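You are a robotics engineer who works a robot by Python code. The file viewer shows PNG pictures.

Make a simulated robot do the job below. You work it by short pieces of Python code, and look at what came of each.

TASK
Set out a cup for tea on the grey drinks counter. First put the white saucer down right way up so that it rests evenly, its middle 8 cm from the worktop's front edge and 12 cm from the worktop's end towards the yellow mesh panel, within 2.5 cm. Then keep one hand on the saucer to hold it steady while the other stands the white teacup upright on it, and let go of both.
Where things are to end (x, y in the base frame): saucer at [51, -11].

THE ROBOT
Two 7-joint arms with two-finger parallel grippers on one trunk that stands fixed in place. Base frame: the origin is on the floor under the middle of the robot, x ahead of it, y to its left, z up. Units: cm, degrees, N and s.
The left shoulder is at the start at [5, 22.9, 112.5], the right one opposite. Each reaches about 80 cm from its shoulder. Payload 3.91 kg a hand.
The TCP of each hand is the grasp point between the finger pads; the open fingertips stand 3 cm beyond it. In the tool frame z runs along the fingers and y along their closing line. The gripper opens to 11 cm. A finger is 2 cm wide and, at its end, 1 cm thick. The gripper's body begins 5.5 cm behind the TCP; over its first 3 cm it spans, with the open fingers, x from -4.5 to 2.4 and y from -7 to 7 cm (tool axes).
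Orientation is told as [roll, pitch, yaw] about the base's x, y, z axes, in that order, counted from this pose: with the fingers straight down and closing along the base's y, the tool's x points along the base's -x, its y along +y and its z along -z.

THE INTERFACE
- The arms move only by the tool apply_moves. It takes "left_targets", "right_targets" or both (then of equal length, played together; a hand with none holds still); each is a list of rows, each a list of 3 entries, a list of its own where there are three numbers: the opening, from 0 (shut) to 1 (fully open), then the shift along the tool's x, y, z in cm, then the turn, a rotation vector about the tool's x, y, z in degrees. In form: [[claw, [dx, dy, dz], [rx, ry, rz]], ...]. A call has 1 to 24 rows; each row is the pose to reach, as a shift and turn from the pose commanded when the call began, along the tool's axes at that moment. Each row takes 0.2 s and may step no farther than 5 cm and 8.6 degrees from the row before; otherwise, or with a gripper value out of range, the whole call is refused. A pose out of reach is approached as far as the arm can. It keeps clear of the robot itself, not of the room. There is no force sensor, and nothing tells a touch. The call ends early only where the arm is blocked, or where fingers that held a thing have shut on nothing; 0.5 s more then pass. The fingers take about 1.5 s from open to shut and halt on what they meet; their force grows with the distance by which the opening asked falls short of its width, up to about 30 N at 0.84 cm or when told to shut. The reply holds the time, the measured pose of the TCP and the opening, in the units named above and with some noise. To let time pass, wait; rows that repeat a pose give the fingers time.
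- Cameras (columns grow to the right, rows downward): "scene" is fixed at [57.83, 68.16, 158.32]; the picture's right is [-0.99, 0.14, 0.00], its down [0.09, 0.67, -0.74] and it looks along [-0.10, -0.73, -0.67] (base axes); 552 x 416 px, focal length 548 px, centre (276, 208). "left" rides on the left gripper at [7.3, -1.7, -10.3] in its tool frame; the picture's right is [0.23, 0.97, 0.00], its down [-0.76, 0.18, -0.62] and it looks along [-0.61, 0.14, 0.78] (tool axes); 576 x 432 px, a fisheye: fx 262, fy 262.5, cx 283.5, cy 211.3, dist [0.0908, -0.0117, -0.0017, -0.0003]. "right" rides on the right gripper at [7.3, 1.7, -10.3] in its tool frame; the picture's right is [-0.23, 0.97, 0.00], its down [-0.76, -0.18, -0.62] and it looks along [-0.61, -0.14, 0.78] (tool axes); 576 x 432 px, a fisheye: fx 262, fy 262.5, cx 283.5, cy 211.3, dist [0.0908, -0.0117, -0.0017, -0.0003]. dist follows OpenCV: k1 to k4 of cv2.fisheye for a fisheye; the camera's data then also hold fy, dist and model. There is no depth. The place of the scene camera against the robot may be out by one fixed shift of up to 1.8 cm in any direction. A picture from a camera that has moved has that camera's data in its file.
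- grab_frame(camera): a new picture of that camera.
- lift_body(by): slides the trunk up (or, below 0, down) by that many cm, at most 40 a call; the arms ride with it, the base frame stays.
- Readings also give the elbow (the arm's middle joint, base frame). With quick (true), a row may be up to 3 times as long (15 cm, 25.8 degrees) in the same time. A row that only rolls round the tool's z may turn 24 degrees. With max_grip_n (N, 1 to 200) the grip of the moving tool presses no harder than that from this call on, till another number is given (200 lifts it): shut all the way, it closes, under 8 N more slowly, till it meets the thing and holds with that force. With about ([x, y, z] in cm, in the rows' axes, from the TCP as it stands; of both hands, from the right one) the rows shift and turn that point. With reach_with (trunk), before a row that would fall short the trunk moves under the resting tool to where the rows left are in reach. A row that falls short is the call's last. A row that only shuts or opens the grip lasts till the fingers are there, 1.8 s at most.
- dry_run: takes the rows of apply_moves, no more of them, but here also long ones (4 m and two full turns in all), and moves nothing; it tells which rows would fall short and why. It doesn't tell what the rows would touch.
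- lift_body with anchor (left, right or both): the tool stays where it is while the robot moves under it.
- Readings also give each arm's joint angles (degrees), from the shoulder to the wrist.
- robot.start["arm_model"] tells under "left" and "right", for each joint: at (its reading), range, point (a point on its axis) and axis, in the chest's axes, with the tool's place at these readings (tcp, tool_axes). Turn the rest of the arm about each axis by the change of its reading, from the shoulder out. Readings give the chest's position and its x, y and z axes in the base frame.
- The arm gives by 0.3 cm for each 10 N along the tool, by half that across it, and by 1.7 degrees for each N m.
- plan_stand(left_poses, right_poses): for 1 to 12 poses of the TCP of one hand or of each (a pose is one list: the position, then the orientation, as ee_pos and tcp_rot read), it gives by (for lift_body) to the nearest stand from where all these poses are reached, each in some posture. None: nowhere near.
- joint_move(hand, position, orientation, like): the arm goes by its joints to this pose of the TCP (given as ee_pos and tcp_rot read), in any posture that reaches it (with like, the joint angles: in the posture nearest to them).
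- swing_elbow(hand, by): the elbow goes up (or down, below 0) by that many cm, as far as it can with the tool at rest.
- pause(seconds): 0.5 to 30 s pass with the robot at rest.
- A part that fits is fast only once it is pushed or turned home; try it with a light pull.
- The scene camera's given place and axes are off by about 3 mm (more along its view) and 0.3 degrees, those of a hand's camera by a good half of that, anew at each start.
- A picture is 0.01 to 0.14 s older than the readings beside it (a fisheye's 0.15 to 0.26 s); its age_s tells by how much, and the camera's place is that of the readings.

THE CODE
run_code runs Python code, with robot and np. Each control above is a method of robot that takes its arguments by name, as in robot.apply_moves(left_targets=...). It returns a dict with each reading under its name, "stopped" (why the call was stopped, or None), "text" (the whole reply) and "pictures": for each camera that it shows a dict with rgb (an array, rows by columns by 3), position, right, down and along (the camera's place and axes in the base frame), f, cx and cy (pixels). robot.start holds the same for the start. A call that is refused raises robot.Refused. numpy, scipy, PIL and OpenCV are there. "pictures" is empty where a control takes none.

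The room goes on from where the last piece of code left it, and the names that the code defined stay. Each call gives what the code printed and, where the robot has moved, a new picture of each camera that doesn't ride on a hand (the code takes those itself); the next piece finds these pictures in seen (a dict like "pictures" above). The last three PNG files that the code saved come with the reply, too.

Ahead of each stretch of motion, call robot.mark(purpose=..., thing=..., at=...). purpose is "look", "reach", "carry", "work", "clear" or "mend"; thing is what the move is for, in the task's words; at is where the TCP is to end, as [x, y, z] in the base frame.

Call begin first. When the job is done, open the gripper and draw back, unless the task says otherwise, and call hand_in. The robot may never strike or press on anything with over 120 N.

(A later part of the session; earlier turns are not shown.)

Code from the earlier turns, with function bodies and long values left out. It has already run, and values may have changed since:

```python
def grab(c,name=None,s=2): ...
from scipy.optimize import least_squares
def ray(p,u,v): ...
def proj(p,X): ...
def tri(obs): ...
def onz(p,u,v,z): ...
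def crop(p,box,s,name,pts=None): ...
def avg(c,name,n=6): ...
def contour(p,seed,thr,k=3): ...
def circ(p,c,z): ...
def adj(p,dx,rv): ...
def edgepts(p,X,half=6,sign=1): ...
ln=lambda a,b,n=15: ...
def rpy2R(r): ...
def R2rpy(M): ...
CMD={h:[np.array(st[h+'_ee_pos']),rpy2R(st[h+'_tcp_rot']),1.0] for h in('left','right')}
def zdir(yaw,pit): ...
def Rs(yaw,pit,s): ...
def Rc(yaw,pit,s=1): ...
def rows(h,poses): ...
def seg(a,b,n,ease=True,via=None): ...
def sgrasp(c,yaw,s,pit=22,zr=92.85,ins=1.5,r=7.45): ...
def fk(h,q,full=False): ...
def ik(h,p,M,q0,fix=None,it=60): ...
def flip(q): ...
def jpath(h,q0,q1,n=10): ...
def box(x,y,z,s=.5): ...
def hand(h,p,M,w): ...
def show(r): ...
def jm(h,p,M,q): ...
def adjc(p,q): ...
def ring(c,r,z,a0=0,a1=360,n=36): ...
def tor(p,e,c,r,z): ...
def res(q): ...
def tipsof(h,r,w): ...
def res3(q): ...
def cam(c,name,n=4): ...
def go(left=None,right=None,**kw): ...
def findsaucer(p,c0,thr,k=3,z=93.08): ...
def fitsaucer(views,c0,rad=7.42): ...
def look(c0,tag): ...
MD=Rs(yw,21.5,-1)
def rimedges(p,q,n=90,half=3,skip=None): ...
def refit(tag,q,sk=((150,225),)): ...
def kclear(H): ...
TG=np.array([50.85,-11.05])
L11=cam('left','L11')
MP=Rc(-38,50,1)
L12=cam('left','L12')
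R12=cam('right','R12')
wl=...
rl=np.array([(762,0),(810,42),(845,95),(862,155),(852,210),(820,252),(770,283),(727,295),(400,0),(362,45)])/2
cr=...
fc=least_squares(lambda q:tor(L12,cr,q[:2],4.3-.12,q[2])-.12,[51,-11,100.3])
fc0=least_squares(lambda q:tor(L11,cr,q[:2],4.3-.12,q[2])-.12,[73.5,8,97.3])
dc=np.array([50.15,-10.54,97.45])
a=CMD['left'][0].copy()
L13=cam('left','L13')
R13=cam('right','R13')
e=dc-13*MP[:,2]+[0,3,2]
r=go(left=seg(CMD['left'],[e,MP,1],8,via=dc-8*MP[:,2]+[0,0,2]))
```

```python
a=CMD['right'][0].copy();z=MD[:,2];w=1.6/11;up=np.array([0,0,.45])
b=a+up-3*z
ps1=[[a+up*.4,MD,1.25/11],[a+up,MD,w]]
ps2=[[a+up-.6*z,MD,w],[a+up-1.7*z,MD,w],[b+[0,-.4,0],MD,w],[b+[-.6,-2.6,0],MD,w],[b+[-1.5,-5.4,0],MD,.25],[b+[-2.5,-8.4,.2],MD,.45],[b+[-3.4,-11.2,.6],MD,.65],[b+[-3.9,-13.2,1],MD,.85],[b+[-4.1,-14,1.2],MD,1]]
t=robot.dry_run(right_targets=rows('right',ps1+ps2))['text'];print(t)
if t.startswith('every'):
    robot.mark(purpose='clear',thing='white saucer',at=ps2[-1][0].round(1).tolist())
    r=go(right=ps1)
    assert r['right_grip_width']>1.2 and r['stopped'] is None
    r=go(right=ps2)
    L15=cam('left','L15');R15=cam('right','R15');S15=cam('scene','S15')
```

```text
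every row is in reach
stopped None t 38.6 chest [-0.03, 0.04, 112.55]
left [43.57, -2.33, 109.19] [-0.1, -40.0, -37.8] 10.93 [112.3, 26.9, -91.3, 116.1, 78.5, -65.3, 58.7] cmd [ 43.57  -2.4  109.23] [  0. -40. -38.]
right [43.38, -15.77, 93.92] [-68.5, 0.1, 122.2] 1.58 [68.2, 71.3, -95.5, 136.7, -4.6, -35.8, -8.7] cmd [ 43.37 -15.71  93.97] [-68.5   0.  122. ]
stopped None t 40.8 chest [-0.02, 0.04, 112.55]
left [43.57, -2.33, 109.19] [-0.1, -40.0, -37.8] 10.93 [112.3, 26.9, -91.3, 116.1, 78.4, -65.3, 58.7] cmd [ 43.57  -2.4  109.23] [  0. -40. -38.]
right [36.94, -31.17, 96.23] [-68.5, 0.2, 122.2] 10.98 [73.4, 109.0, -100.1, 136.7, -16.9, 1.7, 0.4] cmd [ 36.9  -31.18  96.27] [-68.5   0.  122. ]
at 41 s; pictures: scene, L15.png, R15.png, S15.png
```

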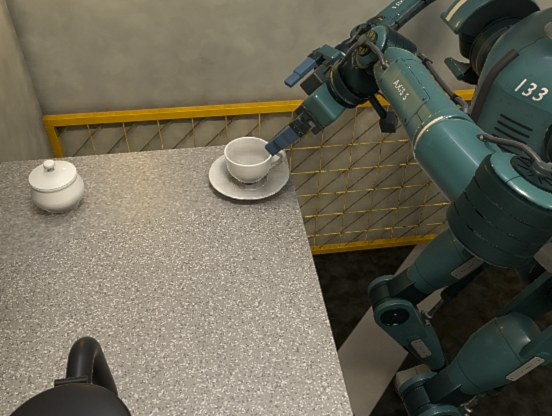

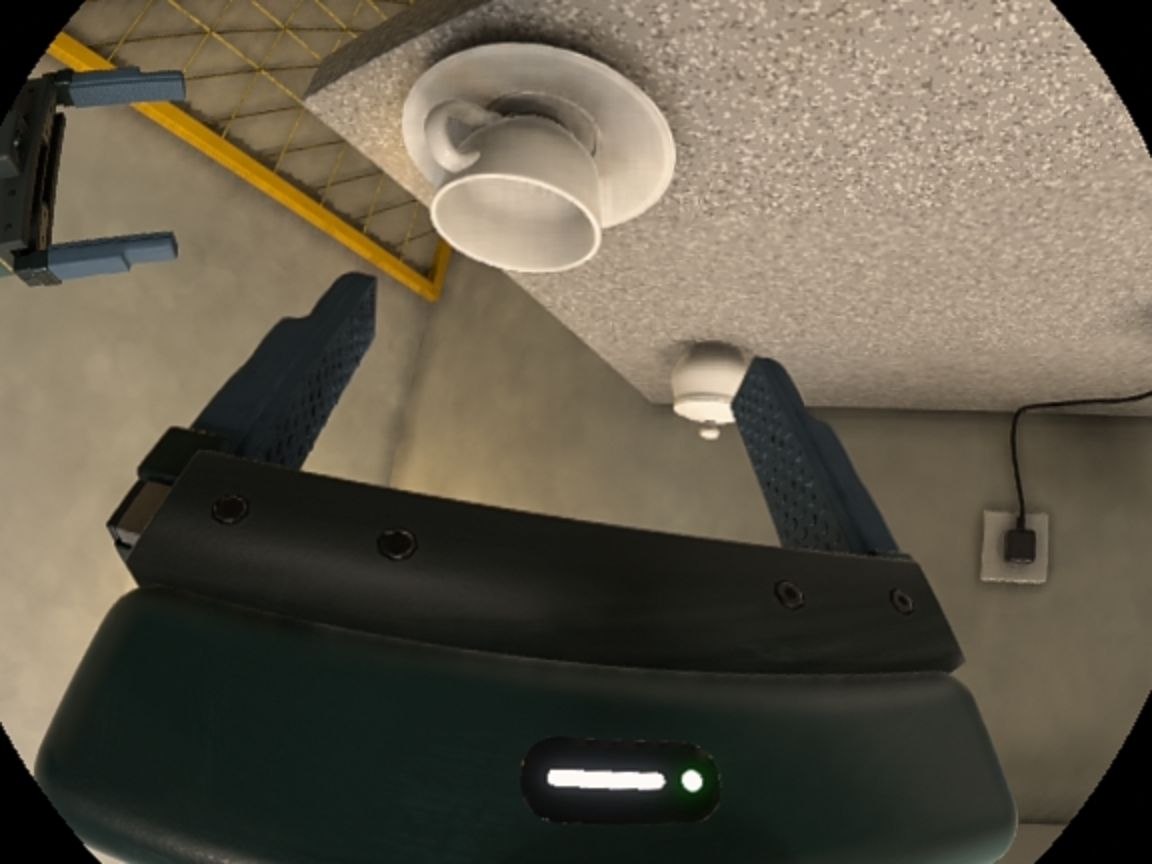

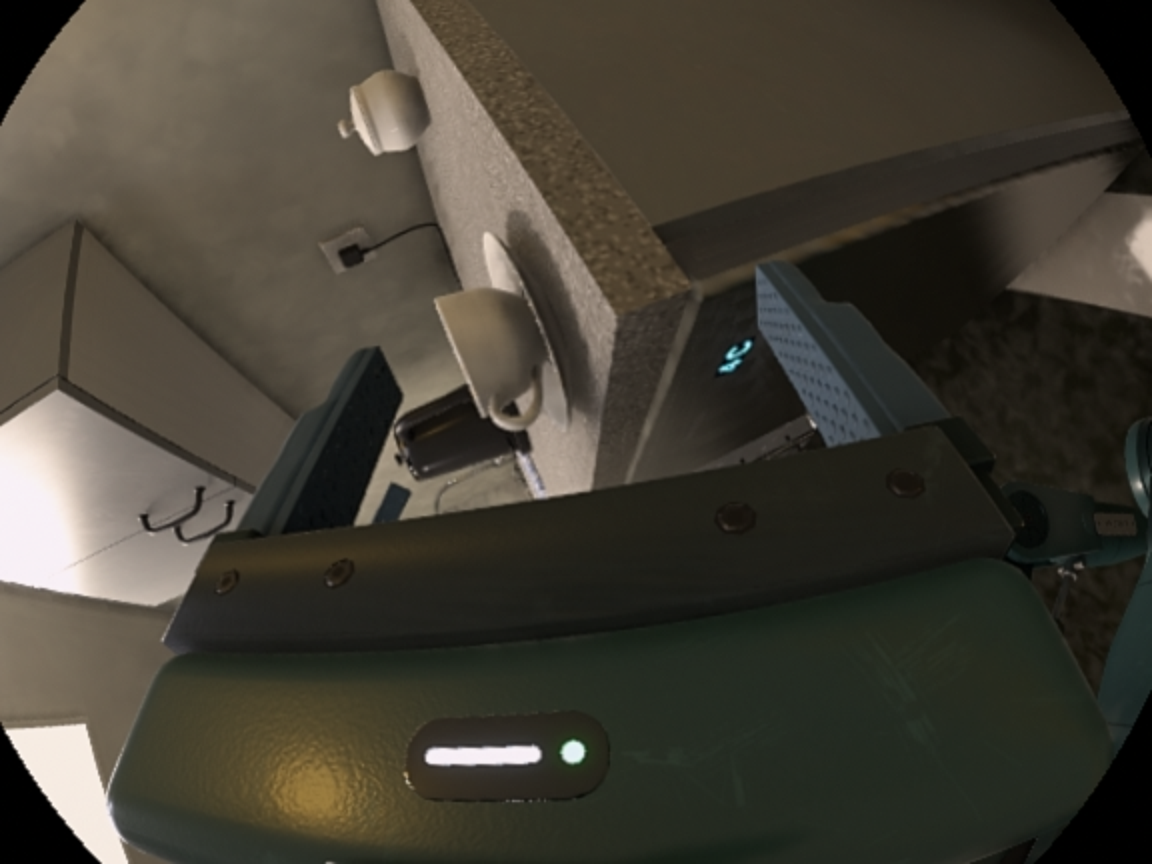

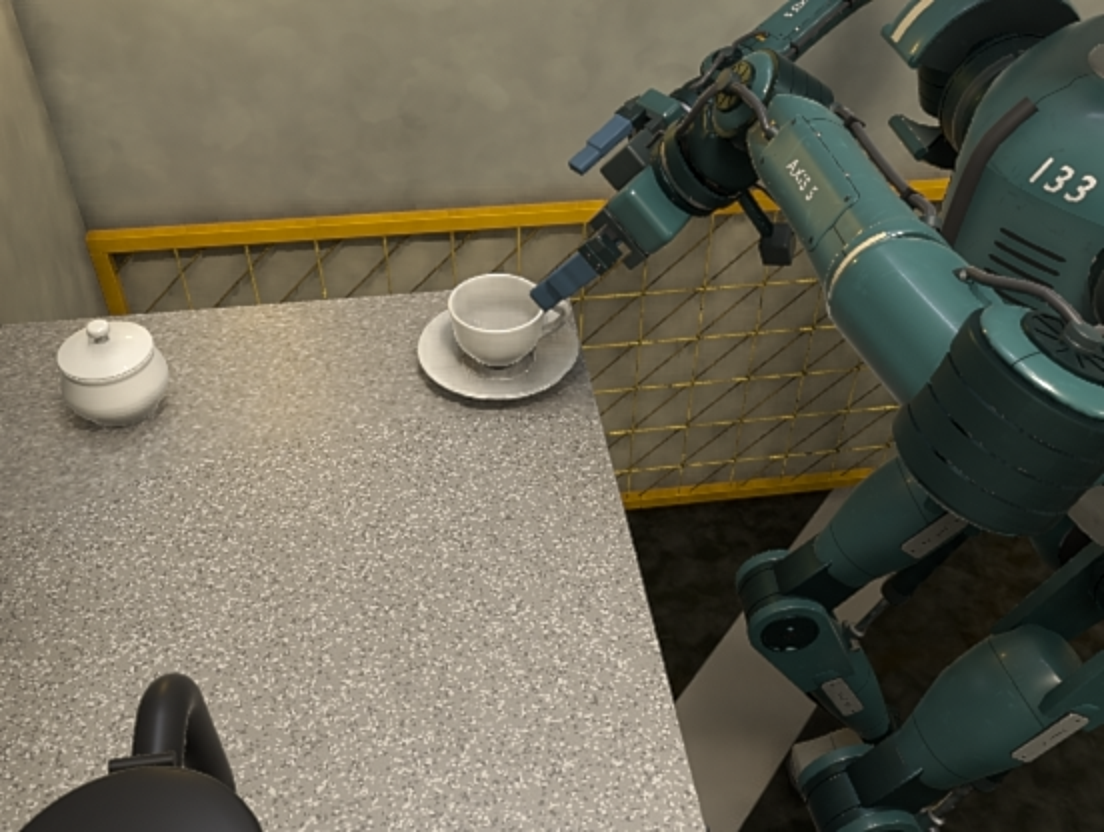

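```python
sr=np.array([(402,118),(412,87),(450,56),(520,42),(590,56),(645,93),(675,150),(665,192),(630,220),(412,158)])/2
cr=np.array([(430,207),(450,182),(500,173),(555,186),(590,212),(602,238),(585,263),(535,273),(480,262),(443,236)])/2
s=circ(L15,sr,93.08)[0];c=circ(L15,cr,97.85)[0];k=onz(L15,305/2,99/2,91)
print('saucer',s,'cup',c,'corner',k,'from edges',s[:2]-k[:2])
crop(S15,(190,120,310,220),8,'a',proj(S15,np.vstack([ring((51,-11),7.42,93.08),ring((51,-11),4.33,97.85)])))
```

```text
saucer [ 50.86 -10.85   7.42] cup [ 50.89 -11.2    4.44] corner [ 42.77 -22.41  91.  ] from edges [ 8.09 11.56]
at 41 s; pictures: a.png
```

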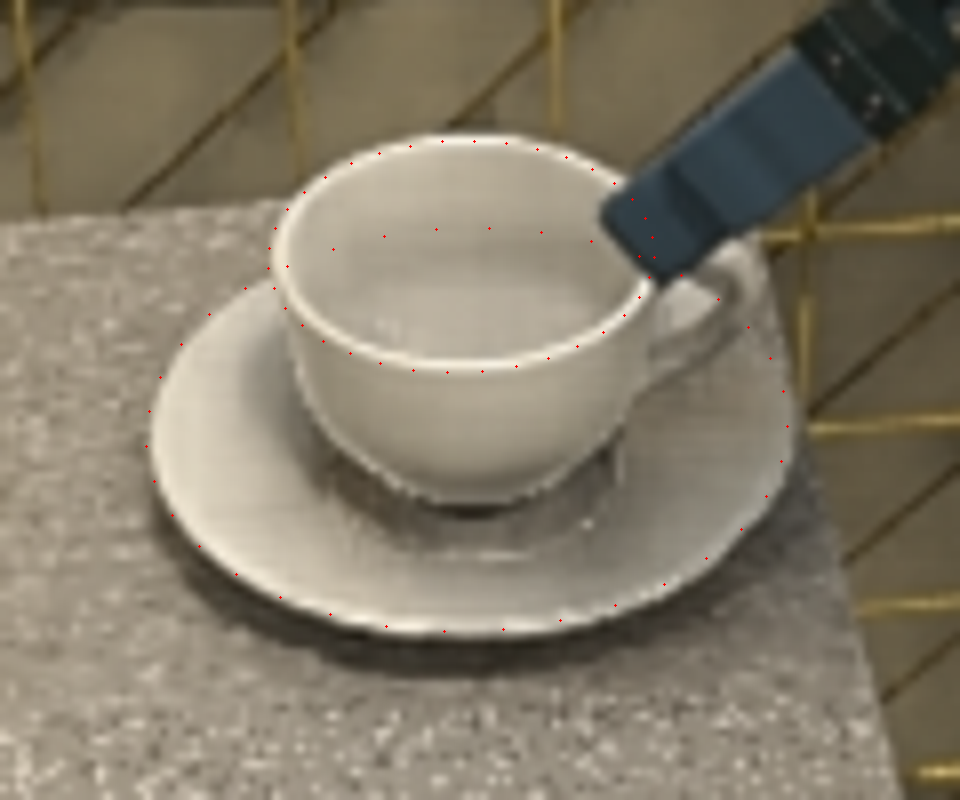

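Request:
hand_in()

```text
Handed in.
```

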